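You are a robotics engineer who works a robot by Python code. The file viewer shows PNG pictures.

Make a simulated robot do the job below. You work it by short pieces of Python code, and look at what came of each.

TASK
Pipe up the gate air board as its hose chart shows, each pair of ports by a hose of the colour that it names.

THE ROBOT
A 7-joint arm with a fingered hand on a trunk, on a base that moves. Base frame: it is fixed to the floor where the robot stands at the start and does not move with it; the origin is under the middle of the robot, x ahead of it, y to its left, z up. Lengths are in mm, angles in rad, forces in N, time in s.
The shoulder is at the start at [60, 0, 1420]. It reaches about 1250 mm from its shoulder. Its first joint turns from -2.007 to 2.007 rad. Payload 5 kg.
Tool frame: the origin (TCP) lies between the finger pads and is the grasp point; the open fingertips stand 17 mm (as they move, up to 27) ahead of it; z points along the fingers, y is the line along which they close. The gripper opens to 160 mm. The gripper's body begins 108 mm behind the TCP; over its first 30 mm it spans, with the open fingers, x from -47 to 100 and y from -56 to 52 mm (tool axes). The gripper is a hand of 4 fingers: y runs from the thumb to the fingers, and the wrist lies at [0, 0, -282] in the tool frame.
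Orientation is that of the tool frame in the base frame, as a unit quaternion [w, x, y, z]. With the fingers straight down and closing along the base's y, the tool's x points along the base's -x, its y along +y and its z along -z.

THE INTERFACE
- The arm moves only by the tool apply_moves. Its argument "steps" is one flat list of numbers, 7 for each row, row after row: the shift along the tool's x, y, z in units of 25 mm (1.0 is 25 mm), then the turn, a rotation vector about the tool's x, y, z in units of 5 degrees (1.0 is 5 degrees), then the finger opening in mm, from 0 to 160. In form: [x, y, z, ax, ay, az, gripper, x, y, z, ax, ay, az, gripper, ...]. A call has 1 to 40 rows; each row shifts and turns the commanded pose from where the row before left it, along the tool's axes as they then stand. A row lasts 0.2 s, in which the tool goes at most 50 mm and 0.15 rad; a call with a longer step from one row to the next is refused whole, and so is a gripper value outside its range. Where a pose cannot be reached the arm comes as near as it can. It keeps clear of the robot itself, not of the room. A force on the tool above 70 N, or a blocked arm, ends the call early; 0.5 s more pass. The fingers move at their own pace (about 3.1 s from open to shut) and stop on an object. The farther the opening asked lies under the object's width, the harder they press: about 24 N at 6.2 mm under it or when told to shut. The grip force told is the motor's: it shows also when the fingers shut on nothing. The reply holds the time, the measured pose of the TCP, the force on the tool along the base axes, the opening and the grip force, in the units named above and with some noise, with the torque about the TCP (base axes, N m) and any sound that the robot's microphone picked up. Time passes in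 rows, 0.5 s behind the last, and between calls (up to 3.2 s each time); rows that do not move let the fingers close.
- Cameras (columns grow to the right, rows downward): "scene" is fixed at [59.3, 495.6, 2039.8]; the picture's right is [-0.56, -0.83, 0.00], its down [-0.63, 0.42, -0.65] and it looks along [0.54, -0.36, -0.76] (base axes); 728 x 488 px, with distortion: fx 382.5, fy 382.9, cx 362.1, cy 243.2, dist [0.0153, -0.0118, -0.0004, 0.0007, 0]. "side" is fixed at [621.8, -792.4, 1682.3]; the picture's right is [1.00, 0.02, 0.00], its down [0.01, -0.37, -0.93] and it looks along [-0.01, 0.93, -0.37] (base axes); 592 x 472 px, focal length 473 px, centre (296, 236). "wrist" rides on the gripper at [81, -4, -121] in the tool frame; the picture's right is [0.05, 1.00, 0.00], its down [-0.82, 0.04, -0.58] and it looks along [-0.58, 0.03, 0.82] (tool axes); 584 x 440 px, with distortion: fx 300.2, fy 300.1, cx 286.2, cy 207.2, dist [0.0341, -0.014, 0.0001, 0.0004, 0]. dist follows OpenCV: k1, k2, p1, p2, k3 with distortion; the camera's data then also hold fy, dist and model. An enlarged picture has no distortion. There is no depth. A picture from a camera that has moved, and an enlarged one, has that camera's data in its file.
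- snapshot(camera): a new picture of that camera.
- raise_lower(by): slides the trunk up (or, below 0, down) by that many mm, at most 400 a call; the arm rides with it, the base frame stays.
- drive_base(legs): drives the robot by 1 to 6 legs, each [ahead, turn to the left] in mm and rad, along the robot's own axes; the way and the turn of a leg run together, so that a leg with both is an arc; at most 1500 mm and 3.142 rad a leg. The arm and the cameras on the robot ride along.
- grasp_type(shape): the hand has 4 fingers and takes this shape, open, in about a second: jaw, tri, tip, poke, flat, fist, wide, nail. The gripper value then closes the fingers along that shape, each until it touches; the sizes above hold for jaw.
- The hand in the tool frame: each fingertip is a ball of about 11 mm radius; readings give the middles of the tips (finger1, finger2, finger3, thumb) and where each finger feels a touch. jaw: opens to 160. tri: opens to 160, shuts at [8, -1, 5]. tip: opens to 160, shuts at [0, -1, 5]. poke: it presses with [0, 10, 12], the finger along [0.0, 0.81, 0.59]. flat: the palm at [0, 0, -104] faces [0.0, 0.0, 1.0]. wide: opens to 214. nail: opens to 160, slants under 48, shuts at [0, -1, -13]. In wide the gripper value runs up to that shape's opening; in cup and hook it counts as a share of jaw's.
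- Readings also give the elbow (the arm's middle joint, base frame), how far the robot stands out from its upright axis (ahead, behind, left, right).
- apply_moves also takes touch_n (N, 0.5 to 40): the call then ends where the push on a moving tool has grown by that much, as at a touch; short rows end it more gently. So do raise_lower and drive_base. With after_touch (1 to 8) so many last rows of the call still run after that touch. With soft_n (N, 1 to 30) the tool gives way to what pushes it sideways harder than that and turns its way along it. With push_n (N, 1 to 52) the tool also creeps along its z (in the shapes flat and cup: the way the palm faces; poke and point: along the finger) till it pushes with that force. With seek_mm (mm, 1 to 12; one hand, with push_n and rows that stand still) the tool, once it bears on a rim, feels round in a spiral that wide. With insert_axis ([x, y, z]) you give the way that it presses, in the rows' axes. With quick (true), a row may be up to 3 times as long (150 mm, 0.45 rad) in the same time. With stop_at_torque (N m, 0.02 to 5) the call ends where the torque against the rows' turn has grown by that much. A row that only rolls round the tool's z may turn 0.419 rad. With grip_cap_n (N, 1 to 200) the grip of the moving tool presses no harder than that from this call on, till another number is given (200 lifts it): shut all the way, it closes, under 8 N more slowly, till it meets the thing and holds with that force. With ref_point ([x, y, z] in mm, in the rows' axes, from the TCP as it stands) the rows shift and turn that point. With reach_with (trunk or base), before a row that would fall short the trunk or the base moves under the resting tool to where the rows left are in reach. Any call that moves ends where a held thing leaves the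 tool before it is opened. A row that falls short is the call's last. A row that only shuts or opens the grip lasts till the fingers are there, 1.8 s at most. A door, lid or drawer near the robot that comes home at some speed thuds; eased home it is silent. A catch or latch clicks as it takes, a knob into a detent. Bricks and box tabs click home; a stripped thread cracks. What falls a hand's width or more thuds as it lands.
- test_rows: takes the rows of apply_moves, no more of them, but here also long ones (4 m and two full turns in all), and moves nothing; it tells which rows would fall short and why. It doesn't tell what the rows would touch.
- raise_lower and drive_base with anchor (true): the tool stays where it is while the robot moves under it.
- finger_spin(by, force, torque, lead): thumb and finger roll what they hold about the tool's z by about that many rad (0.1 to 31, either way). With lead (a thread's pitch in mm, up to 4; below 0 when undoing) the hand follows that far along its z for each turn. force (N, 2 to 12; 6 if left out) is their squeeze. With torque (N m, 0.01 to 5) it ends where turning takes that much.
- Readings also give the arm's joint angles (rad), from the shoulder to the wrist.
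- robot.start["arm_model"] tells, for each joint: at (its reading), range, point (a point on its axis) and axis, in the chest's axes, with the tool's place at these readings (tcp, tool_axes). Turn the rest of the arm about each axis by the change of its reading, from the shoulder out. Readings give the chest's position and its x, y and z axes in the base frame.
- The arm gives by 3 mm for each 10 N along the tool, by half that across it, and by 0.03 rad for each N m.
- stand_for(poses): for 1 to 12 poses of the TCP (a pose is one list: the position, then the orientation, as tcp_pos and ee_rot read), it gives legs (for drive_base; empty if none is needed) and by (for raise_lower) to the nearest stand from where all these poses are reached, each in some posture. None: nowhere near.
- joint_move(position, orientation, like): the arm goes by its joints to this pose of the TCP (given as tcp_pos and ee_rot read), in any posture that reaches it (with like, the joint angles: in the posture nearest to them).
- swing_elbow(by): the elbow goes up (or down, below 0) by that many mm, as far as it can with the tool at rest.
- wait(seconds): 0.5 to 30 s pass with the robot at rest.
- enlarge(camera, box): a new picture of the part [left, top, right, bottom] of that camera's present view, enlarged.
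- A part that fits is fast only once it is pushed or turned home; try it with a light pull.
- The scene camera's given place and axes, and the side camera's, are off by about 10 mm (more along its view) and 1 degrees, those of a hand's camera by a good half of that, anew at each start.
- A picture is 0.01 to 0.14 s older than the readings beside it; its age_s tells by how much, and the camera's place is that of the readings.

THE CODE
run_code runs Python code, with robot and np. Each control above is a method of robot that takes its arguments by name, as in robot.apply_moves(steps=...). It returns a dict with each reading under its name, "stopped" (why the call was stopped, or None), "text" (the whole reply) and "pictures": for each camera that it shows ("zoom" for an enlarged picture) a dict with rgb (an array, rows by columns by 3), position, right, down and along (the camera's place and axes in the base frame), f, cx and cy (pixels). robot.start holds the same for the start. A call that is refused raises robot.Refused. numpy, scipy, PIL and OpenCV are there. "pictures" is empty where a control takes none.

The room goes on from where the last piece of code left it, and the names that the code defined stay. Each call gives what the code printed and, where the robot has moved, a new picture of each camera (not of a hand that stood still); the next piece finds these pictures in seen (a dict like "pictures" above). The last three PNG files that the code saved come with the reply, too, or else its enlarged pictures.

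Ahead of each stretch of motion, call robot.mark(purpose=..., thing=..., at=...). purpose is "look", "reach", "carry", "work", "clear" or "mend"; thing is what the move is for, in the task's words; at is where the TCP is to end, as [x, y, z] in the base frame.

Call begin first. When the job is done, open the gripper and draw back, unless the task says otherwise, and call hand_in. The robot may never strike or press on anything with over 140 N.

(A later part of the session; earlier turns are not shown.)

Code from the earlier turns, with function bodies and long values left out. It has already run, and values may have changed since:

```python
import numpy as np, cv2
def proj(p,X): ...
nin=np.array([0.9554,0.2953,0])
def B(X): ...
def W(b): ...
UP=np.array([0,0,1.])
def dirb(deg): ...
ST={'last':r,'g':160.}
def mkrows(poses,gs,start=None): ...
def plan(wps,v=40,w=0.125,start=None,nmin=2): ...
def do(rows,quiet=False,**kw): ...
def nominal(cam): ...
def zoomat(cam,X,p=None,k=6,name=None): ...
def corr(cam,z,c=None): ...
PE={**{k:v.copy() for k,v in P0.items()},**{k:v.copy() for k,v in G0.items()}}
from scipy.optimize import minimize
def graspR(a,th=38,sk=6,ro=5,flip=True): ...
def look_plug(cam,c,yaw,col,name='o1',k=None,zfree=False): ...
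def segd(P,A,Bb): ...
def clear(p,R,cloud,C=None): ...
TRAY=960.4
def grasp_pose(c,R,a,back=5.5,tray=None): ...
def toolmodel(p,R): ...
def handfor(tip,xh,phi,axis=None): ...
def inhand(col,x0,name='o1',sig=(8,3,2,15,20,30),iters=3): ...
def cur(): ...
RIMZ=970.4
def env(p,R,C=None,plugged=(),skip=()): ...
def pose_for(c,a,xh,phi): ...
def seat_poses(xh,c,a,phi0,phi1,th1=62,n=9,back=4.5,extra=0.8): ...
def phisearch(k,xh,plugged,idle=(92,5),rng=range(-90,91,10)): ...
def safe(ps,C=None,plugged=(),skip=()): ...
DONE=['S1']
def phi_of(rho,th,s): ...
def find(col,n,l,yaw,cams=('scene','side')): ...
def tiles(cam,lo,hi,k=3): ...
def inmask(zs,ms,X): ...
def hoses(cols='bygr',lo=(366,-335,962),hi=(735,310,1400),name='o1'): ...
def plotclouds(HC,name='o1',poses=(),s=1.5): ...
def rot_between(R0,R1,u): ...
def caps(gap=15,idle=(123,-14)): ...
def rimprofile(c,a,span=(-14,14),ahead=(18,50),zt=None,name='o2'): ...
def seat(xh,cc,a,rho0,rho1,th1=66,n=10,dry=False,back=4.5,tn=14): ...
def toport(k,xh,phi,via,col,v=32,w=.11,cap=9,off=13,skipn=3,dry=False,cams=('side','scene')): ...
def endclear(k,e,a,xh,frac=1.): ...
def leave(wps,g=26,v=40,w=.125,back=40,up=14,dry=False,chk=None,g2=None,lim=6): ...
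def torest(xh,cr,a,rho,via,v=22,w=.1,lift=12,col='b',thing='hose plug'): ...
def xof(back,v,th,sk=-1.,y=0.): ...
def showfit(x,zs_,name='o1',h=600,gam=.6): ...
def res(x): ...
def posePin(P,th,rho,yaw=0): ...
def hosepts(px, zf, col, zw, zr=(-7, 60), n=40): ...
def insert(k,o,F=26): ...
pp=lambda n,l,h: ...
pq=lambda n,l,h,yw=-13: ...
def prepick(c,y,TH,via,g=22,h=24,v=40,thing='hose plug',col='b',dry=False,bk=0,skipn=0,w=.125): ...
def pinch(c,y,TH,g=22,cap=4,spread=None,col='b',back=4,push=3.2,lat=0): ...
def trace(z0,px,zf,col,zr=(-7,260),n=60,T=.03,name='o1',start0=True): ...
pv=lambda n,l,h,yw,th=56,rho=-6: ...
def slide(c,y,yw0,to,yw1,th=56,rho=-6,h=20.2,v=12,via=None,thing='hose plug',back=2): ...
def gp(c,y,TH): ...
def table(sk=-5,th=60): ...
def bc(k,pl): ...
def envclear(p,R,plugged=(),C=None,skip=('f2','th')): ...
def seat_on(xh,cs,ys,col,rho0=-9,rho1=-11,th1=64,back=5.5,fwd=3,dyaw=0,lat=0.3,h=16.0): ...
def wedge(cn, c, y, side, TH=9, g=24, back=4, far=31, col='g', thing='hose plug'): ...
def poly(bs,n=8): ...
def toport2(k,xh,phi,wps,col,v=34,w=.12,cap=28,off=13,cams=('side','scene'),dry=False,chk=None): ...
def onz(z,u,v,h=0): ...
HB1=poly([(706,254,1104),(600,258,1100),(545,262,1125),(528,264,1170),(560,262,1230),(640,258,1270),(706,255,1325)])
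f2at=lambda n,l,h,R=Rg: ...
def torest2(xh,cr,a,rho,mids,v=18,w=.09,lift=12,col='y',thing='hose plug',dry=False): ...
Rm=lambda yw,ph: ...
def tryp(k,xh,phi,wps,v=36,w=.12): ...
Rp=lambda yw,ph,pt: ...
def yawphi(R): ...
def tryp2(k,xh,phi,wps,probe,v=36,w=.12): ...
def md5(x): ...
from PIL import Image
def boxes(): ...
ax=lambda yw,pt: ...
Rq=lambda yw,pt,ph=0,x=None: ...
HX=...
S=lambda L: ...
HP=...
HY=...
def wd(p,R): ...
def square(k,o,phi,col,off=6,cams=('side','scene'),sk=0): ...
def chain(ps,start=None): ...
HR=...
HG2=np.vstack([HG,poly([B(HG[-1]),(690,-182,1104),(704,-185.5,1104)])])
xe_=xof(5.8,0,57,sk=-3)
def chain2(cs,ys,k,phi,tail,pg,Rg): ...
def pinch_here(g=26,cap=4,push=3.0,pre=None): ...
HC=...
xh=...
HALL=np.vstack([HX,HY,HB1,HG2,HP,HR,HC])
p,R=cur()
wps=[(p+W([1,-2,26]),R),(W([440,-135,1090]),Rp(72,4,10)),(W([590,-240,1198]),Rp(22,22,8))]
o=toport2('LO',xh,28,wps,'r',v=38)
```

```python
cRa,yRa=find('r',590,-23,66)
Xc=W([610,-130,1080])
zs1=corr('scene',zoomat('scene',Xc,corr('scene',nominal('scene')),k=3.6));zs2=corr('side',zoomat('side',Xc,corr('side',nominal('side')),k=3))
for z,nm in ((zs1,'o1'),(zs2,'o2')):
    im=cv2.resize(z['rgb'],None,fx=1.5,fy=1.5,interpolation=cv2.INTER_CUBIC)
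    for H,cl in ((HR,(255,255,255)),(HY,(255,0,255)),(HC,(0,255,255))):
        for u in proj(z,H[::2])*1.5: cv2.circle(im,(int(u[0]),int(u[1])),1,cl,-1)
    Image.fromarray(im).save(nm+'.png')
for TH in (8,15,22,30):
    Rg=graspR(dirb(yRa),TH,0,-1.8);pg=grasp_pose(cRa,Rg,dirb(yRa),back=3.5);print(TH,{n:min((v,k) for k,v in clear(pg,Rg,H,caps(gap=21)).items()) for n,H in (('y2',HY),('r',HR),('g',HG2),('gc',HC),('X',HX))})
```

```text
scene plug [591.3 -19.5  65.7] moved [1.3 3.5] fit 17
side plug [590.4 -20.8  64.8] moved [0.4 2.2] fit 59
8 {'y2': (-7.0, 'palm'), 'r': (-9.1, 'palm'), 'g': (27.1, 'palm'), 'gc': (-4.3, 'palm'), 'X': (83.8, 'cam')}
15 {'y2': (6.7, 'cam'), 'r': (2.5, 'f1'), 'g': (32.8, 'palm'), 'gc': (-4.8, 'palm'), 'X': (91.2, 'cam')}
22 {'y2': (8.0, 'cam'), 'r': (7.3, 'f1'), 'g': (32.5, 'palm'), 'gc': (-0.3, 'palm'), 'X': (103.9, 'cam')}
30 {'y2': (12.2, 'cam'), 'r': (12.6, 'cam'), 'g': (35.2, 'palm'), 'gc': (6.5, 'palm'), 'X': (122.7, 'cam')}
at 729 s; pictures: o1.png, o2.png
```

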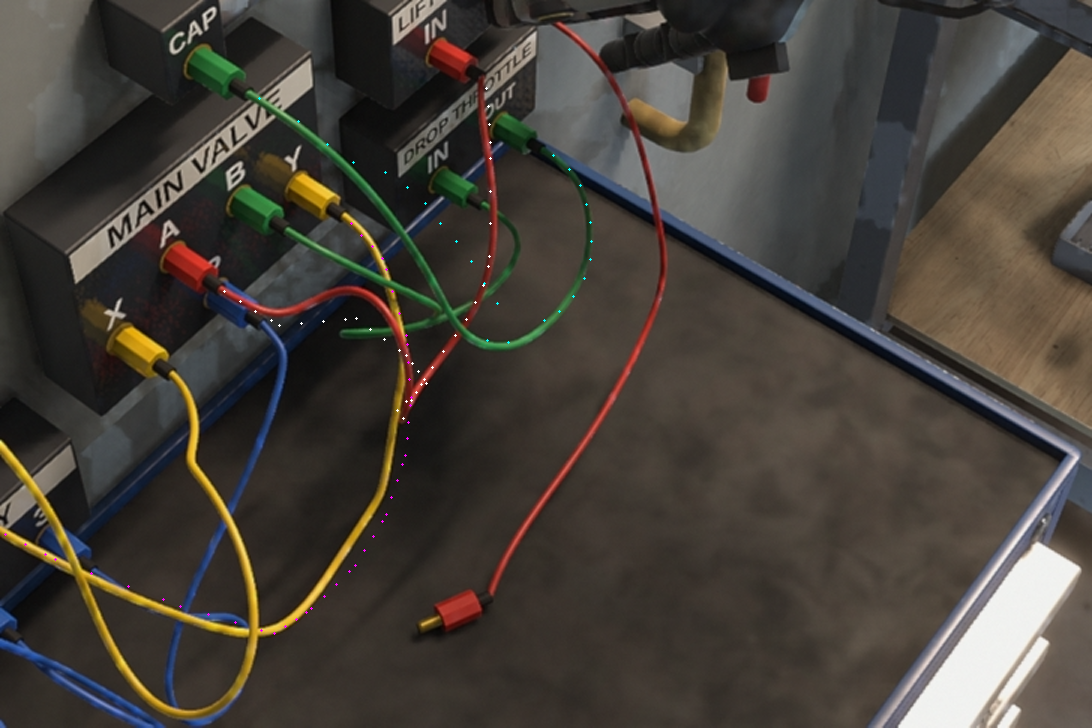

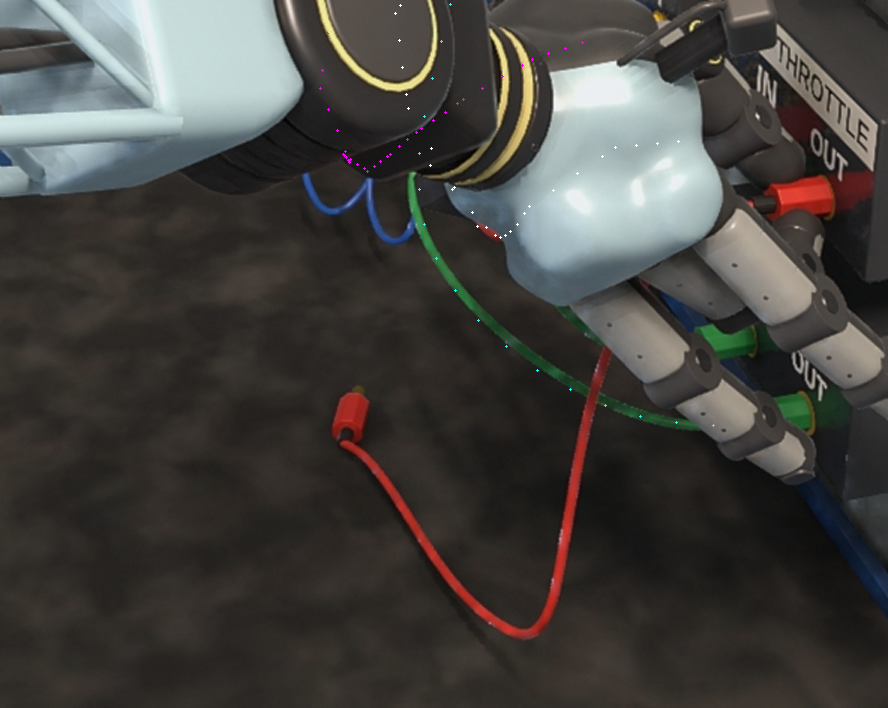

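```python
S=lambda L:[(u/1.5,v/1.5) for u,v in L]
H2=trace(zs1,S([(493,595),(520,535),(575,460),(625,375),(660,290),(657,210),(632,115),(600,60),(560,24)]),[zs2,corr('wrist',robot.snapshot(camera='wrist')['pictures']['wrist'])],'r',zr=(-6,250),name='o1',n=45,T=.008)
H2b=np.array([B(x) for x in H2]);print(H2b[::4].round(0).tolist())
NS=36;LS=450./NS
def rod(X0,end,segs=(),Lg=60.,fr=1.0,it=400):
    # X0: nodes in board frame, node 0,1 clamped at the port, last node hinged at the plug's boot
    Xp=X0.copy();fx=np.array([[706,-245.5,1214.],[706-LS,-245.5,1214.]]);on=(Xp[2:-1,2]<TRAY+3.2)&(Xp[2:-1,1]>-346)
    kp=np.where(on,fr*1.2,0.004)[:,None]*[1,1,0]+0.002
    def f(v):
        X=np.vstack([fx,v.reshape(-1,3),end]);G=np.zeros_like(X)
        d=np.diff(X,axis=0);l=np.linalg.norm(d,axis=1);E=.5*800*((l-LS)**2).sum();g=800*((l-LS)/l)[:,None]*d;G[1:]+=g;G[:-1]-=g
        c=X[2:]-2*X[1:-1]+X[:-2];kb=Lg**3/LS**3;E+=.5*kb*(c**2).sum();G[2:]+=kb*c;G[1:-1]-=2*kb*c;G[:-2]+=kb*c
        E+=LS*X[:,2].sum();G[:,2]+=LS
        fl=np.where(X[:,1]>-354.5,TRAY,800);pen=np.clip(fl+2.4-X[:,2],0,6);E+=.5*60*(pen**2).sum();G[:,2]-=60*pen*(pen<6)
        for A,Bb,rr,nl in segs:
            Y=X[:len(X)-nl];ab=Bb-A;t=np.clip((Y-A)@ab/(ab@ab),0,1);dv=Y-A-t[:,None]*ab;dd=np.linalg.norm(dv,axis=1)+1e-9;pen=np.maximum(0,rr+2.4-dd)
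            if pen.any(): E+=.5*40*(pen**2).sum();G[:len(Y)]-=40*(pen/dd)[:,None]*dv
        dx=X[2:-1]-Xp[2:-1];q=np.sqrt((dx**2*(kp>0.01)).sum(1)+1);E+=(on*fr*LS*q).sum()+.5*.004*(dx**2).sum();G[2:-1]+=(on*fr*LS/q)[:,None]*dx*(kp>0.01)+.004*dx
        f.F=-G[-1];return E,G[2:-1].ravel()
    s=minimize(f,X0[2:-1].ravel(),jac=True,method='L-BFGS-B',options=dict(maxiter=it,maxfun=it*2));f(s.x)
    return np.vstack([fx,s.x.reshape(-1,3),end]),f.F
bt=B(cRa-dirb(yRa)*22);P_=np.vstack([[[706,-245.5,1214],[693,-245.5,1213]],H2b[::-1][:-1],[bt]]);s_=np.r_[0,np.cumsum(np.linalg.norm(np.diff(P_,axis=0),axis=1))];print('traced length',s_[-1].round())
X0=np.stack([np.interp(np.linspace(0,s_[-1],NS+1),s_,P_[:,i]) for i in range(3)],1)
for Lg in (40,55,70,90):
    X,F=rod(X0,bt,Lg=Lg,fr=.3,it=1500);print(Lg,np.linalg.norm(X-X0,axis=1).mean().round(1),X[::6].round(0).tolist())
print(X0[::6].round(0).tolist())
```

```text
[[581.0, -40.0, 969.0], [589.0, -74.0, 979.0], [597.0, -116.0, 974.0], [600.0, -156.0, 978.0], [603.0, -193.0, 989.0], [609.0, -228.0, 1002.0], [617.0, -255.0, 1027.0], [623.0, -261.0, 1074.0], [631.0, -256.0, 1127.0], [646.0, -251.0, 1170.0], [667.0, -249.0, 1201.0], [698.0, -248.0, 1216.0]]
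traced length 478.0
40 35.5 [[706.0, -246.0, 1214.0], [676.0, -244.0, 1155.0], [673.0, -241.0, 1079.0], [665.0, -229.0, 1005.0], [639.0, -178.0, 963.0], [610.0, -109.0, 963.0], [582.0, -40.0, 968.0]]
55 27.0 [[706.0, -246.0, 1214.0], [665.0, -246.0, 1160.0], [659.0, -246.0, 1085.0], [652.0, -232.0, 1011.0], [631.0, -181.0, 965.0], [606.0, -110.0, 962.0], [582.0, -40.0, 968.0]]
70 17.4 [[706.0, -246.0, 1214.0], [656.0, -248.0, 1167.0], [643.0, -249.0, 1092.0], [635.0, -234.0, 1019.0], [619.0, -184.0, 969.0], [600.0, -112.0, 962.0], [582.0, -40.0, 968.0]]
90 11.4 [[706.0, -246.0, 1214.0], [647.0, -248.0, 1175.0], [623.0, -249.0, 1104.0], [611.0, -233.0, 1031.0], [600.0, -185.0, 977.0], [590.0, -114.0, 962.0], [582.0, -40.0, 968.0]]
[[706.0, -246.0, 1214.0], [651.0, -251.0, 1180.0], [628.0, -258.0, 1105.0], [617.0, -255.0, 1027.0], [603.0, -190.0, 987.0], [596.0, -114.0, 975.0], [582.0, -40.0, 968.0]]
at 729 s; pictures: none, as the robot has not moved
```

```python
LS=465./NS;XH0,_=rod(X0,bt,Lg=85,fr=.3,it=1500)
def segsof(p,R,x,idle):
    c,a_,_,_=toolmodel(p,R)(x);o=[(B(p+R@A),B(p+R@Bb),rr,0) for k,v_ in caps(gap=13,idle=idle).items() for A,Bb,rr in v_]
    o.append((B(c+a_*22),B(c-a_*6),7.5,1));o.append((np.array([354,-350.4,RIMZ-4.]),np.array([808,-350.4,RIMZ-4.]),4.2,0));return o,B(c-a_*22)
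def simh(seq,X):
    out=[]
    for p_,R_,x_,idle in seq:
        sg,e_=segsof(p_,R_,x_,idle);near=[s for s in sg if segd(X,s[0],s[1]).min()<s[2]+25]
        X,F=rod(X,e_,near,Lg=85,fr=.5,it=250);Xw=np.array([W(b) for b in X]);cl=clear(p_,R_,Xw[:-1],caps(gap=13,idle=idle));out.append((X,F,min((v_,k) for k,v_ in cl.items())))
    return out
xp=np.array([2.,0,11.5,12,0,0]);Rg=graspR(dirb(yRa),13,0,-1.8);pg=grasp_pose(cRa,Rg,dirb(yRa),back=3.5)
def cand(mids,ns,ys):
    cc=W([ns,-350.4,RIMZ+8.2]);ph=pose_for(cc+UP*7,dirb(ys),xp,-3)
    w=[(pg+UP*14,Rg)]+[pose_for(W(b),dirb(y),xp,rho) for b,y,rho in mids]+[ph];ps=plan(w,5,.04,start=(pg,Rg))
    sp,xe=seat_poses(xp,cc,dirb(ys),phi_of(-3,12,0),phi_of(-3,58,0),th1=58,n=20,back=5.8)
    seq=[(a_,b_,xp,(106,-1)) for a_,b_ in ps]+[(a_,b_,xp+(xe-xp)*(i+1)/20,(112,-5)) for i,(a_,b_) in enumerate(sp)]
    return seq,len(ps),xe
CAND={'A':([([560,-45,998],40,-12),([520,-110,1002],0,-14),([510,-240,1002],-18,-10),([535,-325,996],-22,-5)],550,-22),
      'B':([([560,-45,998],50,-12),([525,-120,1002],28,-14),([520,-240,1002],18,-10),([550,-325,996],16,-5)],570,16)}
RES={}
for k,(m,ns,ys) in CAND.items():
    seq,n1,xe=cand(m,ns,ys);out=simh(seq,XH0);RES[k]=(seq,out)
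    print(k,len(seq),n1);print([(i,round(np.linalg.norm(o_[1])),o_[2]) for i,o_ in enumerate(out)][::6])
def plotsim(seq,out,idx,name):
    ims=[]
    for i in idx:
        im=np.full((760,380,3),255,np.uint8);p_,R_,x_,idle=seq[i];sg,_=segsof(p_,R_,x_,idle)
        T=lambda b:(int((20-b[1])*.75),int((760-b[0])*.95));S_=lambda b:(int((760-b[0])*.95),int(760-(b[2]-930)*1.15))
        for F_ in (T,S_):
            for A,Bb,rr,_ in sg: cv2.line(im,F_(A),F_(Bb),(200,200,200) if rr>25 else (150,150,150),max(1,int(rr*(0.4 if rr>25 else 1.5))))
            cv2.polylines(im,[np.array([F_(b) for b in out[i][0]],np.int32)],False,(255,0,0),2)
        cv2.putText(im,str(i),(5,15),0,.5,(0,0,0));ims.append(im)
    Image.fromarray(np.hstack(ims)).save(name+'.png')
for k,nm in (('A','o1'),('B','o2')):
    n=len(RES[k][0]);plotsim(*RES[k],[int((n-21)*u) for u in (.3,.55,.8,1)]+[n-1],nm)
```

```text
A 105 85
[(0, 62, (22.2, 'f2')), (6, 85, (21.1, 'f2')), (12, 93, (17.7, 'f2')), (18, 95, (14.6, 'f2')), (24, 96, (12.1, 'f2')), (30, 98, (10.9, 'f2')), (36, 104, (11.0, 'f2')), (42, 111, (11.7, 'f2')), (48, 133, (11.8, 'th')), (54, 116, (9.1, 'th')), (60, 109, (6.9, 'th')), (66, 105, (7.1, 'th')), (72, 97, (9.3, 'th')), (78, 95, (11.4, 'th')), (84, 91, (12.4, 'th')), (90, 94, (9.5, 'th')), (96, 93, (7.5, 'th')), (102, 93, (4.3, 'th'))]
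B 99 79
[(0, 61, (22.2, 'f2')), (6, 88, (21.1, 'f2')), (12, 96, (17.7, 'f2')), (18, 100, (15.1, 'f2')), (24, 104, (13.1, 'f2')), (30, 109, (11.6, 'f2')), (36, 115, (10.8, 'f2')), (42, 118, (11.0, 'f2')), (48, 130, (12.3, 'f2')), (54, 131, (10.9, 'th')), (60, 99, (8.7, 'th')), (66, 98, (6.9, 'th')), (72, 93, (6.9, 'th')), (78, 91, (6.7, 'th')), (84, 97, (2.2, 'th')), (90, 122, (0.8, 'th')), (96, 152, (-0.4, 'th'))]
at 729 s; pictures: o1.png, o2.png
```

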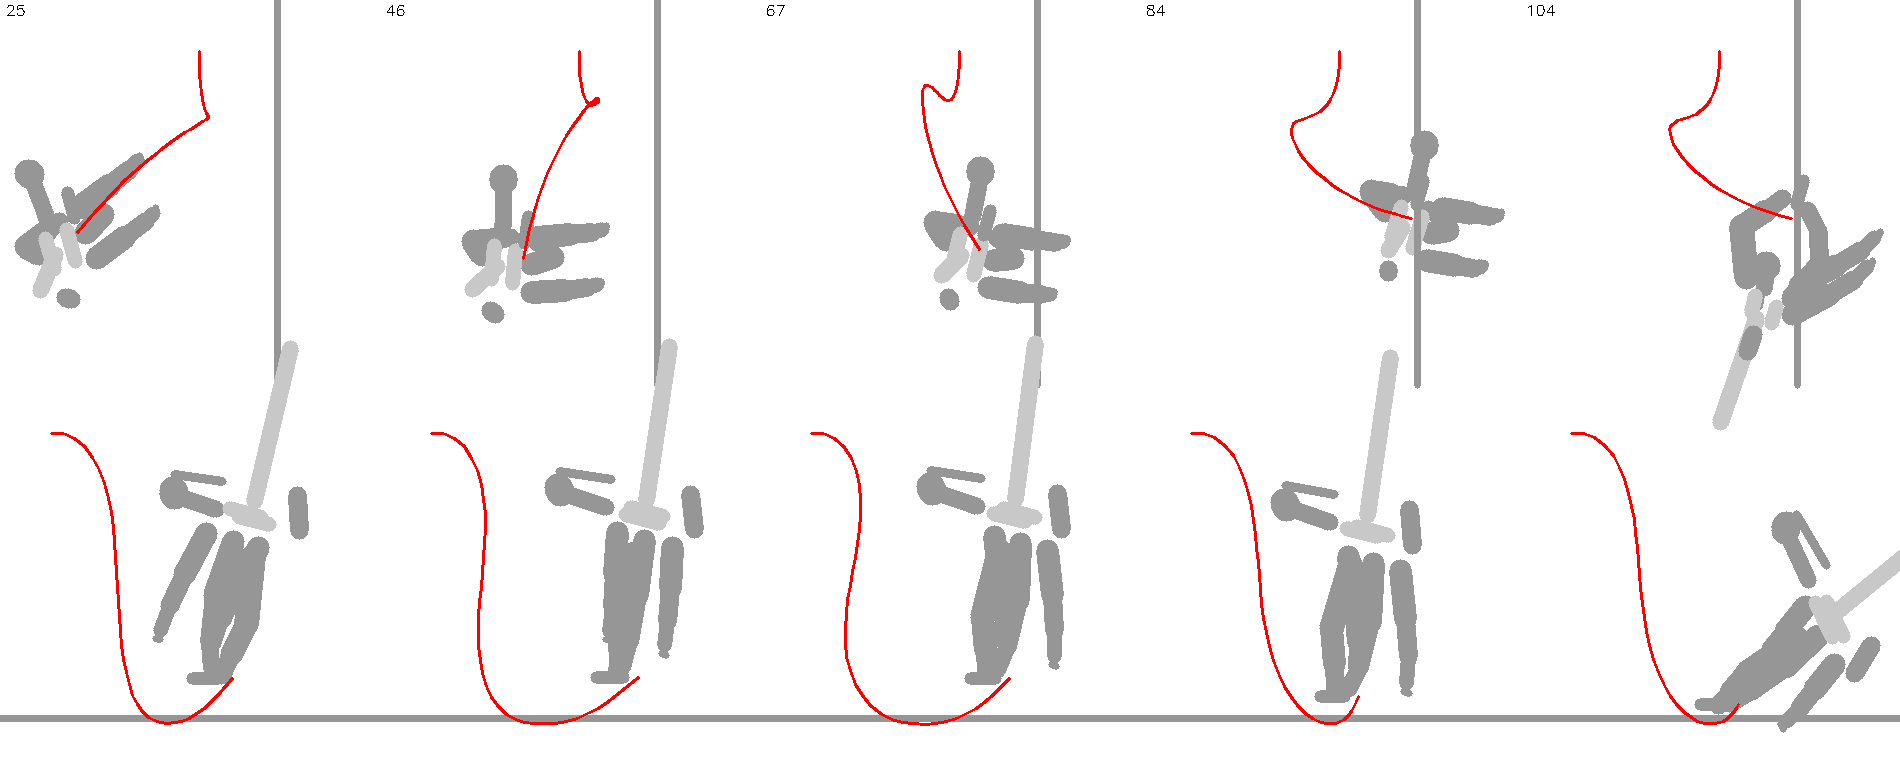

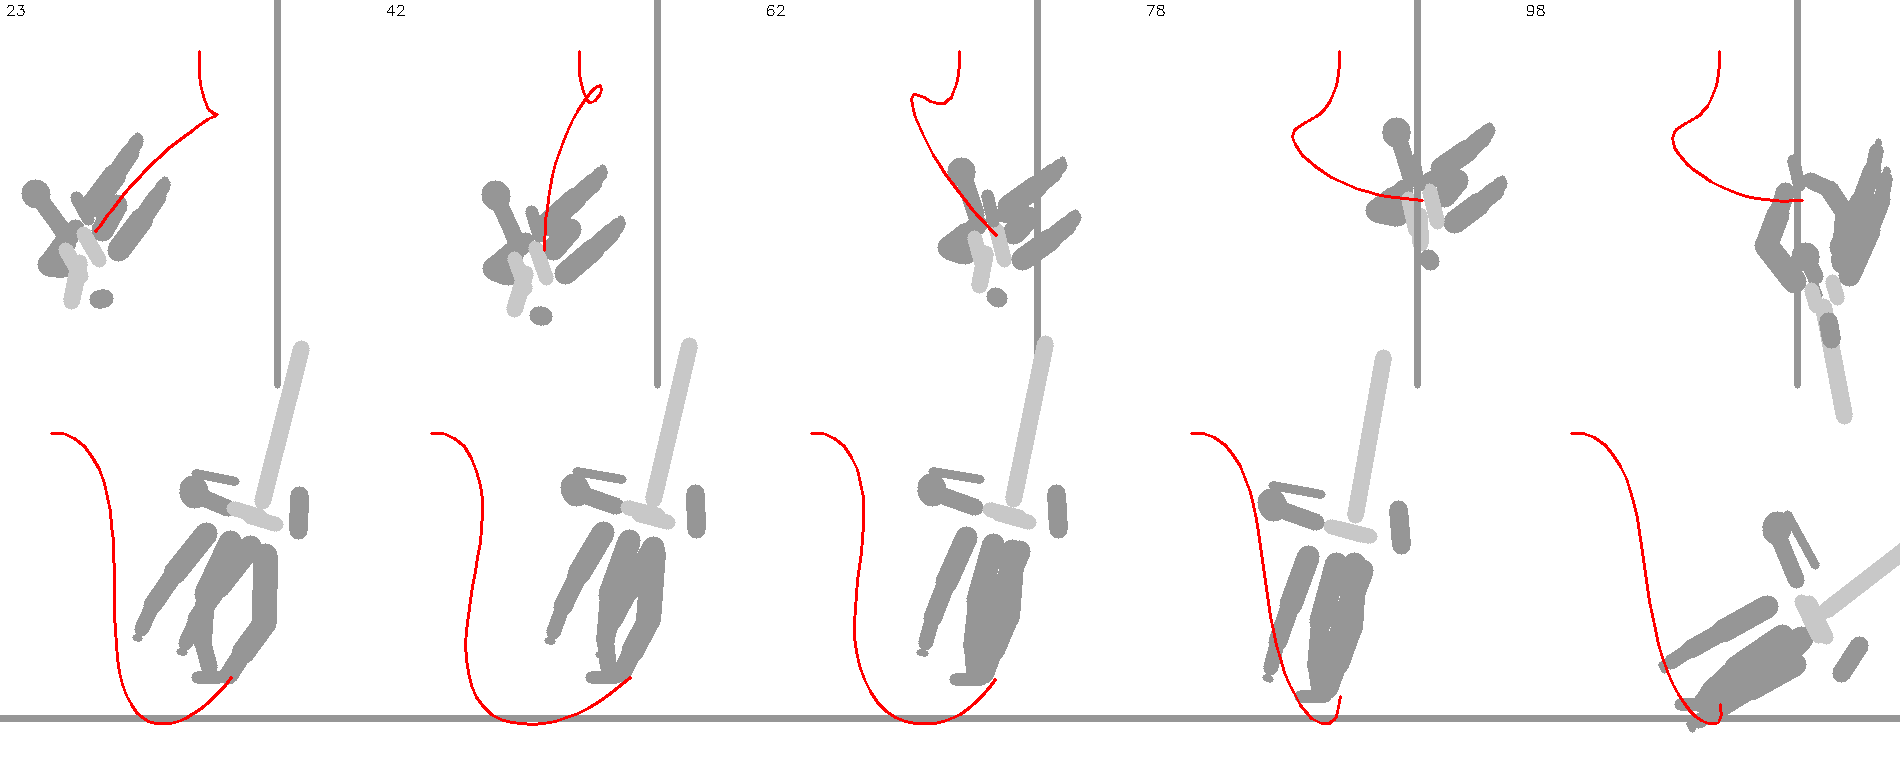

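```python
HALL=np.vstack([HX,HY,HB1,HG2,HP,HR,HC,H2[:-8]]);p,R=cur();b0=B(p);CH=np.array(ST['last']['chest position'])
TH=13;Rg=graspR(dirb(yRa),TH,0,-1.8);pg=grasp_pose(cRa,Rg,dirb(yRa),back=3.5)
wps=[(W(b0+[-105,5,45]),Rp(6,22,10)),(W([515,-150,1175]),Rp(24,6,30)),(W([505,-60,1065]),Rp(48,-2,38)),(W([555,-32,1012]),rot_between(Rp(55,0,40),Rg,.7)),(pg+UP*20,Rg)]
leave(wps,g=21,g2=21,back=36,up=10,chk=HALL,dry=True,v=44,w=.13);print([round(wd(*x)) for x in plan(wps,44,.13)])
print({n:min((v,k) for k,v in clear(pg,Rg,H,caps(gap=21)).items()) for n,H in (('y2',HY),('r',HR),('g',HG2),('gc',HC),('own',H2[3:]))})
m,ns,ys=CAND['A'];cc=W([ns,-350.4,RIMZ+8.2]);ph=pose_for(cc+UP*7,dirb(ys),xp,-3)
sp,xe=seat_poses(xp,cc,dirb(ys),phi_of(-3,12,0),phi_of(-3,60,0),th1=60,n=5,back=5.8)
for phi in (0,15,-30):
    pi,Ri=handfor(PE['ROD']-nin*13,xe_,phi)
    full=plan([(p-R[:,2]*36,R)]+wps,44,.13)[2::3]+[(pg,Rg)]+[pose_for(W(b),dirb(y),xp,rho) for b,y,rho in m]+[ph]+sp+[(W([560,-320,1120]),Rp(-15,phi/3,0)),(W([610,-250,1290]),Rp(-5,phi*.8,0)),(pi-nin*22,Ri),(pi+nin*28,Ri)]
    print(phi,len(full),chain(full),min(round(wd(*x)) for x in full))
print(env(*sp[-1],caps(gap=13,idle=(112,-5)),DONE),env(*ph,caps(gap=13,idle=(106,-1)),DONE))
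```

```text
rows 20 min clear 14 (22.4, 'f2/tray') [61.7, 82.1, 90.8, 96.6, 106.0, 112.2, 96.4, 82.8, 57.8, 57.9, 70.1, 51.1, 33.5, 25.0, 22.4, 22.4]
hose [34.6, 37.5, 57.3, 65.7, 75.5, 84.2, 94.7, 80.2, 63.0, 49.4, 43.7, 18.9, 20.1, 26.7, 26.1, 9.2, -6.5, -10.3, -10.3]
[583, 554, 523, 502, 487, 474, 466, 464, 468, 478, 493, 516, 549, 588, 612, 621]
{'y2': (4.0, 'palm'), 'r': (-0.3, 'palm'), 'g': (32.5, 'palm'), 'gc': (-5.3, 'palm'), 'own': (29.7, 'f2')}
0 20 every row is in reach fingertips at the last pose, as now bent (base frame): [[797.0, -73.0, 1365.0], [762.0, 7.0, 1345.0], [765.0, -76.0, 1315.0], [753.0, 36.0, 1349.0]] 418
15 20 every row is in reach fingertips at the last pose, as now bent (base frame): [[798.0, -74.0, 1338.0], [762.0, 8.0, 1342.0], [761.0, -65.0, 1291.0], [753.0, 34.0, 1353.0]] 433
-30 20 every row is in reach fingertips at the last pose, as now bent (base frame): [[790.0, -51.0, 1413.0], [761.0, 8.0, 1353.0], [765.0, -79.0, 1366.0], [753.0, 35.0, 1341.0]] 402
{'f2': (2.2, 'rimR'), 'th': (4.9, 'tray'), 'f1': (67.5, 'rimR'), 'f3': (16.2, 'rimR'), 'cam': (109.2, 'rimR'), 'palm': (27.7, 'tray')} {'f2': (13.2, 'rimR'), 'th': (14.0, 'rimR'), 'f1': (98.7, 'rimR'), 'f3': (74.2, 'rimR'), 'cam': (89.1, 'pipe'), 'palm': (112.9, 'TO')}
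at 729 s; pictures: scene, wrist, side
```

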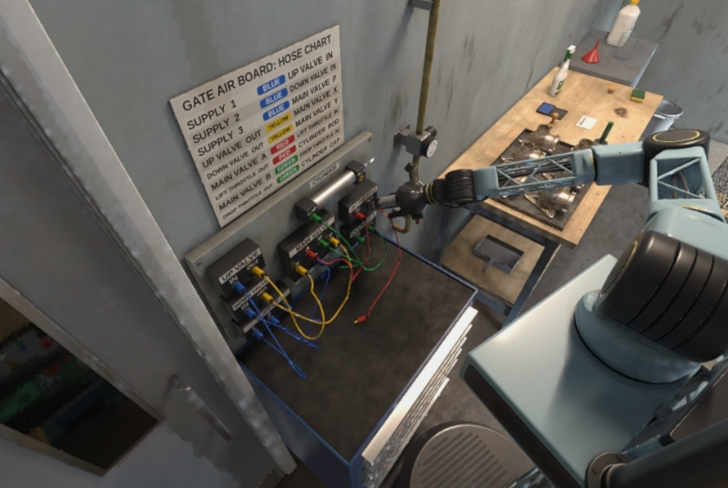

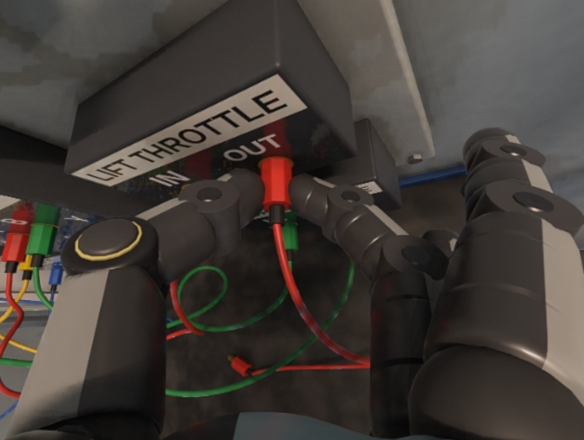

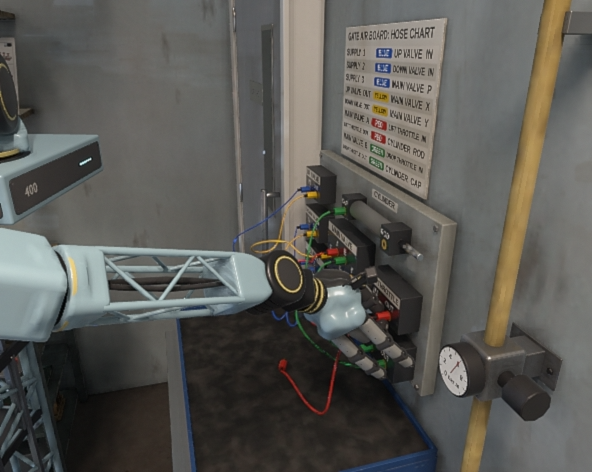

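```python
wps[-1]=(pg+UP*16-nin*3,Rg)
r=leave(wps,g=21,g2=21,back=36,up=10,v=44,w=.13)
if r: cRa,yRa=look_plug('wrist',cRa,yRa,'r')
```

```text
rows 20 min clear 14 (18.4, 'f2/tray') [61.7, 82.1, 90.7, 96.5, 105.9, 112.4, 96.6, 82.9, 58.1, 57.6, 70.8, 52.9, 33.7, 22.2, 18.4, 18.4]
stopped: None | B [584.5 -23.4 996.2]
{'time': 733.5, 'tcp_pos': [565.0, 151.6, 996.2], 'ft_force': [-0.1, -0.2, 0.5], 'wrist_torque': [0.01, 0.02, -0.01], 'width': 21.1, 'grasp_force': 0.0, 'fingertips': [[29.5, 124.6, -15.7], [0.4, 20.3, 6.4], [-30.1, 123.3, -12.9], [-0.7, -23.5, 4.6]], 'joint angles': [0.138, 1.295, 0.323, 1.932, 0.904, -0.099, -0.822], 'elbow': [548.8, -52.9, 1708.7]}
["joints allow a turn about the tool's z of: [4.189, -5.061]", 'stops so far: 1, the hardest at 77 N']
err [-2.   0.4  0.9]
wrist plug [592.  -21.5  65.3] moved [ 0.7 -2. ] fit 16
at 733 s; pictures: scene, wrist, side, o1.png
```

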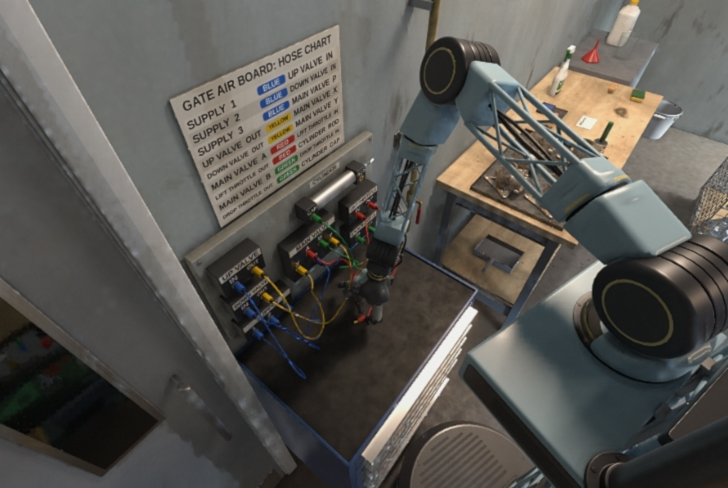

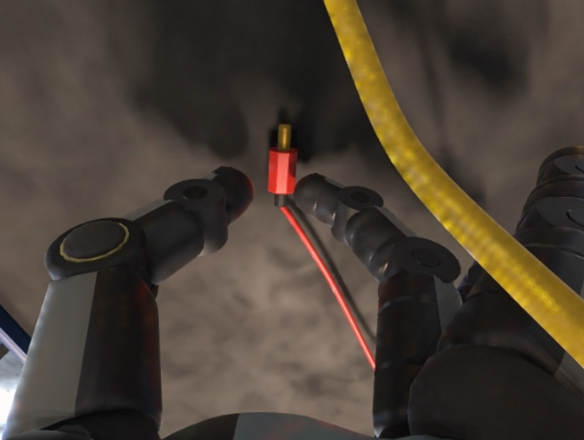

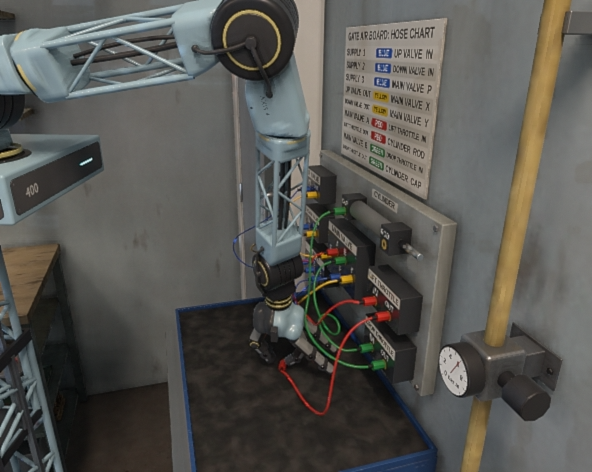

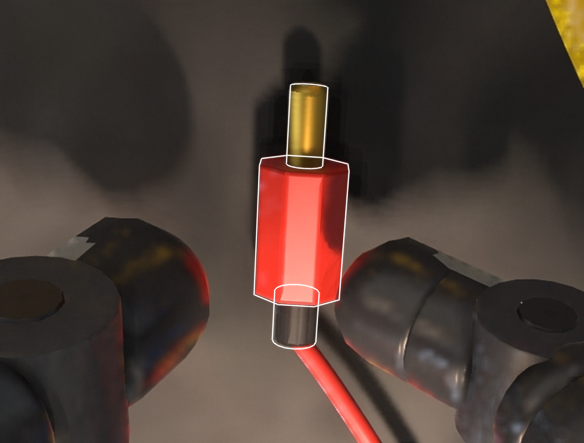

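```python
Rg=graspR(dirb(yRa),10,0,-1.4);pg=grasp_pose(cRa,Rg,dirb(yRa),back=3);p,R=cur()
robot.mark(purpose='reach',thing='red hose plug for CYLINDER ROD',at=[float(x) for x in pg])
ps=plan([(pg+UP*10,Rg),(pg+UP*2.5,Rg)],v=8,w=.08,start=(p,R));r=do(mkrows(ps,[21]*len(ps),start=(p,R)),quiet=True);print(B(r['tcp_pos']).round(1),r['ft_force'])
if np.linalg.norm(r['ft_force'])<3.5:
    r=pinch_here(21,cap=4.2,push=3)
    p,R=cur();ct=R.T@(cRa-p);xh=inhand('r',np.r_[ct[0],0,ct[2],10,0,0],sig=(4,2,1.5,3,12,30))
```

```text
[591.3 -22.7 982.7] [-0.3, -0.3, -0.1]
stopped: None | B [590.7 -22.8 980.1]
{'time': 737.3, 'tcp_pos': [570.7, 154.0, 980.1], 'ft_force': [0.7, -0.2, 3.3], 'wrist_torque': [0.0, 0.04, 0.02], 'width': 9.9, 'grasp_force': 4.0, 'fingertips': [[29.7, 106.9, -2.1], [-0.4, 16.0, 5.9], [-29.7, 111.1, -3.8], [0.4, -17.3, 4.4]], 'joint angles': [0.045, 1.306, 0.264, 1.895, 0.951, -0.094, -0.791], 'elbow': [552.8, -9.4, 1706.1]}
['mean force: [-0.28, -0.14, 2.34]', 'touch: [-, [-1.7, 9.3, 9.5], -, [-2.6, -9.9, 10.4]]', "joints allow a turn about the tool's z of: [4.538, -5.061]", 'stops so far: 1, the hardest at 77 N']
in hand [ 0.1  0.3 11.3  9.9 -0.1  5.6] fit 47 tip [602.2   2.3 968.5] pitch 0.2 yaw 65.3
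at 737 s; pictures: scene, wrist, side, o1.png
```

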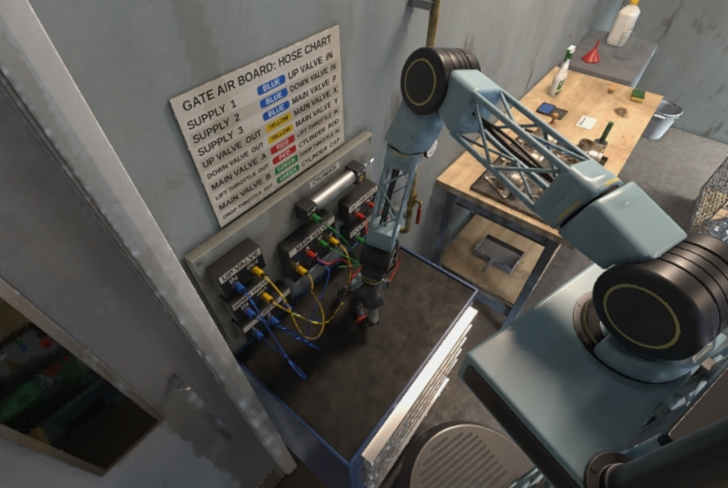

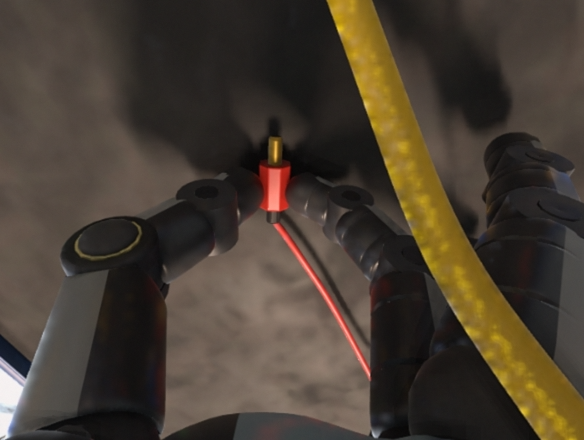

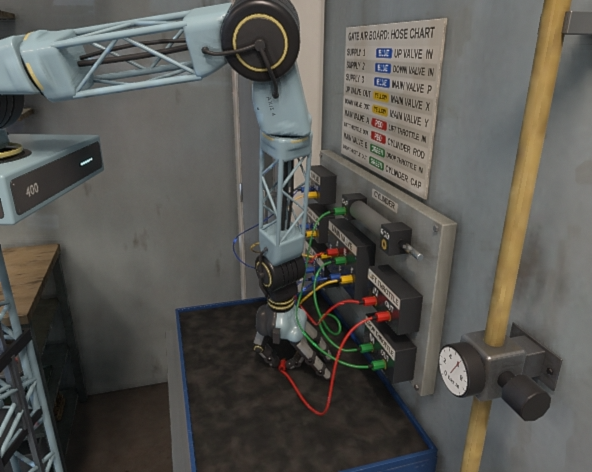

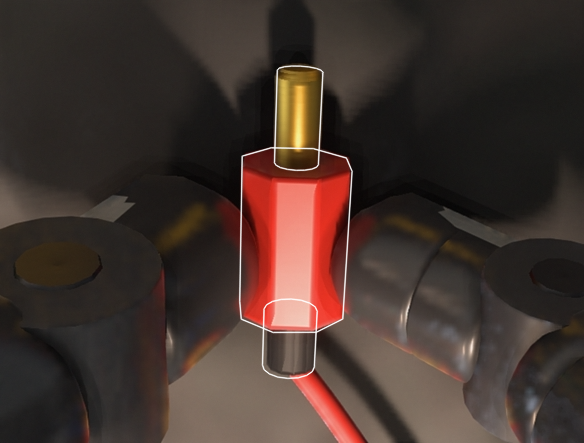

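```python
p,R=cur();ns,ys=550,-20;cc=W([ns,-350.4,RIMZ+8.2]);ph=pose_for(cc+UP*7,dirb(ys),xh,-3)
m=[([565,-30,992],62,-6),([535,-50,1002],48,-11),([512,-110,1006],12,-13),([508,-235,1006],-15,-10),([535,-325,998],-20,-5)]
ps=plan([(p+UP*12,R)],v=6)[:-1];ps+=plan([pose_for(W(b),dirb(y),xh,rho) for b,y,rho in m]+[ph],v=22,w=.1,start=ps[-1]);ps+=[ps[-1]]
rows=mkrows(ps,[0]*len(ps),start=(p,R));t=robot.test_rows(steps=rows)['text']
Cw=caps(gap=13,idle=(106,-1));print(len(ps),t[:60],[min(clear(a_,b_,np.vstack([HX,HY,HG2,HP,HR,HC]),Cw).values()) for a_,b_ in ps],min(safe(ps[4:],Cw,DONE)))
if t.startswith('every'):
    robot.mark(purpose='carry',thing='red hose plug: onto the rim to deepen the grip',at=[float(x) for x in ph[0]])
    r=do(rows)
    if not r['stopped']:
        xh1=inhand('r',xh,sig=(4,2,2,10,8,30));c_,a_,_,_=toolmodel(*cur())(xh1);print(B(c_).round(1));rimprofile(W([B(c_)[0],-350.4,0]),dirb(0),span=(-14,14),ahead=(22,54))
```

```text
28 every row is in reach
fingertips at the last pose, as now be [-5.7, -6.4, -8.4, -3.2, 5.9, 20.8, 34.4, 42.0, 42.2, 42.1, 41.5, 38.0, 35.9, 33.9, 27.6, 23.1, 23.5, 32.4, 43.8, 55.5, 68.4, 80.4, 92.2, 104.1, 109.8, 113.6, 114.9, 114.9] (13.7, 'f2/rimR')
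stopped: None | B [ 549.9 -348.4  994.5]
{'time': 743.1, 'tcp_pos': [628.7, -169.0, 994.5], 'ft_force': [0.1, 0.0, -0.3], 'wrist_torque': [0.02, -0.03, 0.01], 'width': 9.3, 'grasp_force': 4.0, 'fingertips': [[30.0, 104.7, -0.4], [-0.4, 16.0, 5.9], [-29.9, 106.8, -1.5], [0.4, -17.3, 4.4]], 'joint angles': [0.827, 1.417, 0.602, 1.861, 1.112, -0.59, -0.243], 'elbow': [414.4, -351.3, 1655.4]}
['touch: [-, [-1.9, 8.1, 9.6], -, [-1.1, -7.0, 9.2]]', "joints allow a turn about the tool's z of: [2.618, -6.283]", 'stops so far: 1, the hardest at 77 N']
in hand [-0.5  0.4 12.6 13.7 -0.2 -2. ] fit 91 tip [ 574.8 -360.   981. ] pitch -4.4 yaw -19.9
[ 550.7 -351.3  982.9]
at 743 s; pictures: scene, wrist, side, o1.png, o2.png
```

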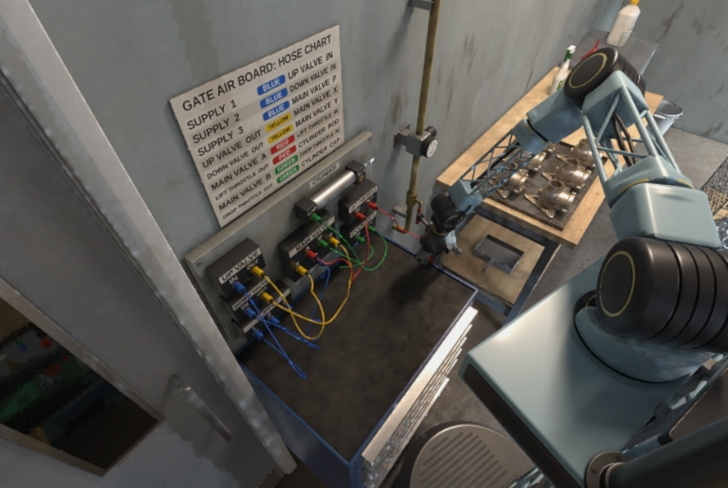

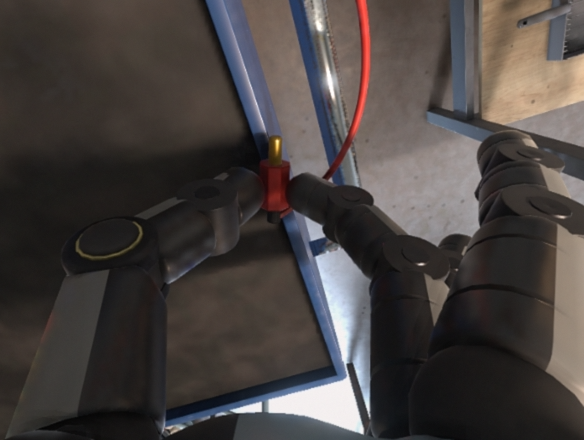

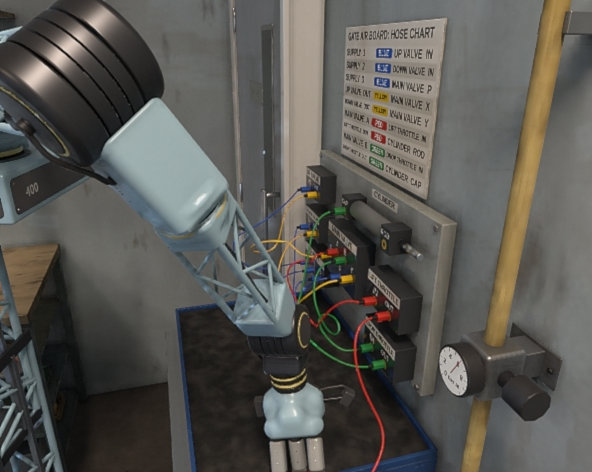

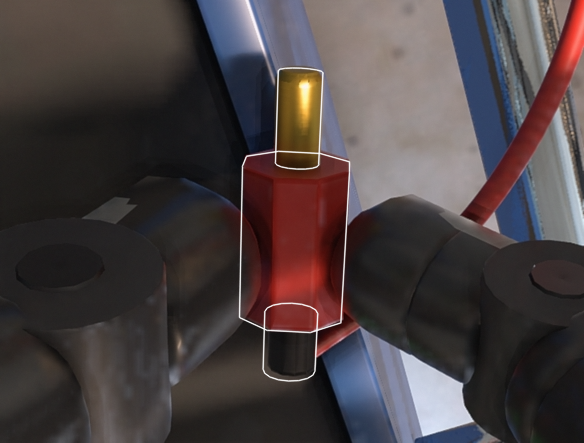

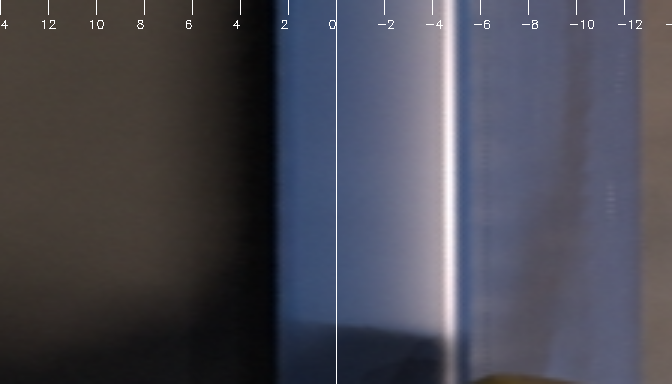

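```python
xh1[3]=12.5
xe=seat(xh1,W([551,-351.8,RIMZ+8.2]),dirb(-19),-3,-4,th1=58,n=10,back=5.6)
if xe is not None: xh=inhand('r',xe,sig=(4,2,3,10,8,30))
```

```text
low {'f2': 8.2, 'th': 4.6, 'f1': 48.2, 'f3': -2.7, 'cam': 115.0, 'palm': 32.5} env (np.float64(32.4), 'palm', 'tray') (np.float64(87.6), 'cam', 'pipe')
stopped: None | B [ 542.  -345.2  981.1]
{'time': 746.5, 'tcp_pos': [620.2, -168.3, 981.1], 'ft_force': [-0.5, 0.7, 3.5], 'wrist_torque': [0.0, 0.01, -0.04], 'width': 10.5, 'grasp_force': 1.4, 'fingertips': [[30.1, 115.2, -7.3], [-0.5, 16.9, 6.1], [-30.7, 116.9, -9.1], [0.4, -17.3, 4.4]], 'joint angles': [1.342, 1.897, 0.625, 1.981, -0.518, -0.983, 0.333], 'elbow': [187.5, -445.9, 1422.1]}
['touch: [-, [0.5, 9.6, 6.0], -, [0.4, -5.7, 4.4]]', "joints allow a turn about the tool's z of: [0.0, -5.236]", 'stops so far: 1, the hardest at 77 N']
in hand [ 1.8  1.8  8.5 57.3 -5.5  9.3] fit 64 tip [ 571.4 -358.9  978.2] pitch 0.5 yaw -16.0
at 747 s; pictures: scene, wrist, side, o1.png
```

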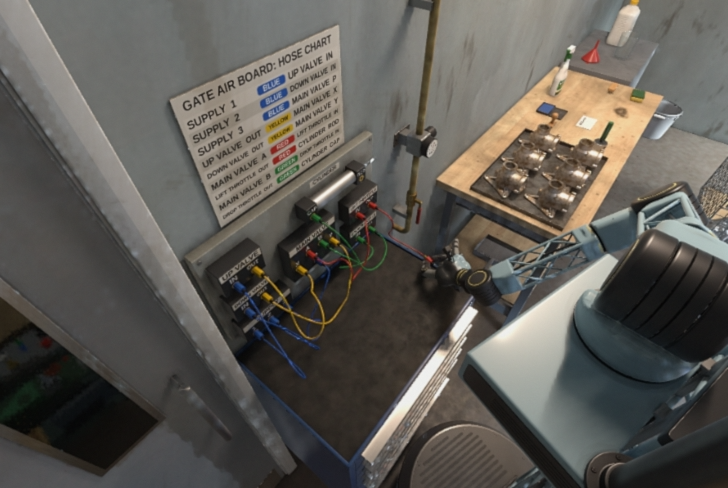

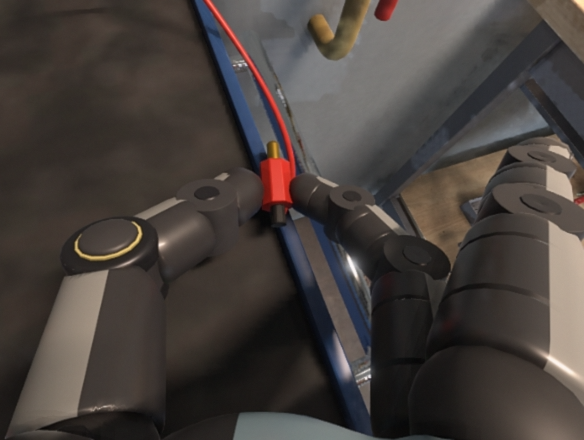

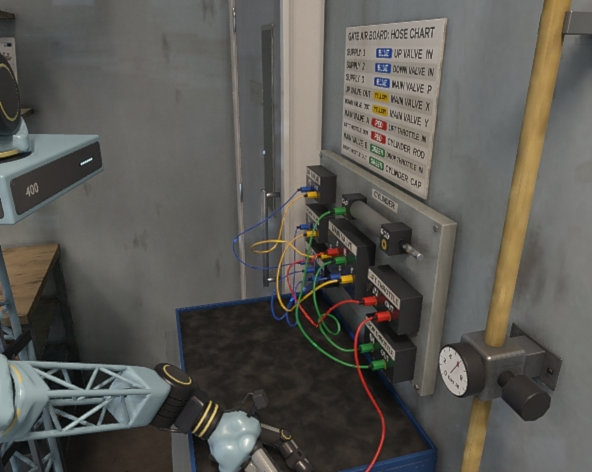

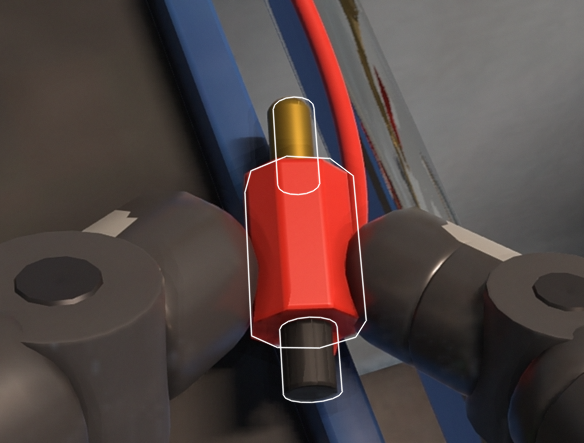

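```python
p,R=cur();CH=np.array(ST['last']['chest position']);HALL=np.vstack([HX,HY,HG2,HP,HR,HC])
phisearch('ROD',xh,DONE,idle=(94,4.5),rng=range(-40,41,10))
for phi in (15,):
    wps=[(p+W([0,0,28]),R),(W([555,-325,1130]),Rp(-12,4,0)),(W([600,-255,1300]),Rp(-4,phi*.8,0))]
    print(tryp('ROD',xh,phi,wps));toport2('ROD',xh,phi,wps,'r',dry=True,chk=HALL,v=36)
    pi,Ri=handfor(PE['ROD']-nin*13,xh,phi);ps=plan(wps+[(pi-nin*22,Ri),(pi,Ri)],6,.04);print(min(round(wd(*x)) for x in ps))
    P_=np.array([(706,-245.5,1214),(680,-248,1208),(645,-265,1170),(632,-300,1080),(622,-335,1000),(600,-362,955),(565,-368,945),(538,-358,960),B(toolmodel(p,R)(xh)[0]-dirb(-17)*22)]);s_=np.r_[0,np.cumsum(np.linalg.norm(np.diff(P_,axis=0),axis=1))];print(s_[-1])
    Xs=np.stack([np.interp(np.linspace(0,s_[-1],NS+1),s_,P_[:,i]) for i in range(3)],1)
    seq=[(a_,b_,xh,(94,4.5)) for a_,b_ in ps];out=simh(seq,Xs);print([(i,round(np.linalg.norm(o_[1])),o_[2]) for i,o_ in enumerate(out)][::7])
```

```text
ROD -40:29(th/rod) -30:24(f1/tube) -20:20(f1/tube) -10:23(f1/tube) 0:26(f1/tube) 10:25(th/rod) 20:23(th/rod) 30:22(th/rod) 40:11(f1/lift)
(16, 'every row is in reach fingertips at the last pose, as now bent (base frame): [[787.0, -92.0, 1330.0], [760.0, ')
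15 min 14 (27.8, 'th/rod') [10.6, 34.6, 68.9, 89.5, 107.0, 96.8, 80.7, 77.2, 86.3, 99.8, 104.5, 85.2, 55.4, 35.5, 27.8]
hose [153.4, 138.9, 123.5, 115.0, 113.8, 112.8, 121.5, 137.4, 132.3, 130.4, 130.0, 129.7, 121.2, 112.3, 110.7]
every row is in reach
fingertips at the last pose, as now bent (base frame): [[758.0, -101.0, 1330.0], [732.0, -1.0, 1340.0], [719.0, -91.0, 1285.0], [724.0, 29.0, 1354.0]]
428
417.98841322889643
[(0, 114, (7.7, 'f2')), (7, 149, (10.6, 'f2')), (14, 134, (14.6, 'f2')), (21, 177, (15.2, 'f2')), (28, 193, (14.6, 'f2')), (35, 212, (14.6, 'f2')), (42, 226, (14.7, 'f2')), (49, 242, (15.2, 'f2')), (56, 250, (16.3, 'f2')), (63, 250, (18.4, 'f2')), (70, 303, (17.9, 'f2')), (77, 294, (15.3, 'f2'))]
at 747 s; pictures: scene, wrist, side
```

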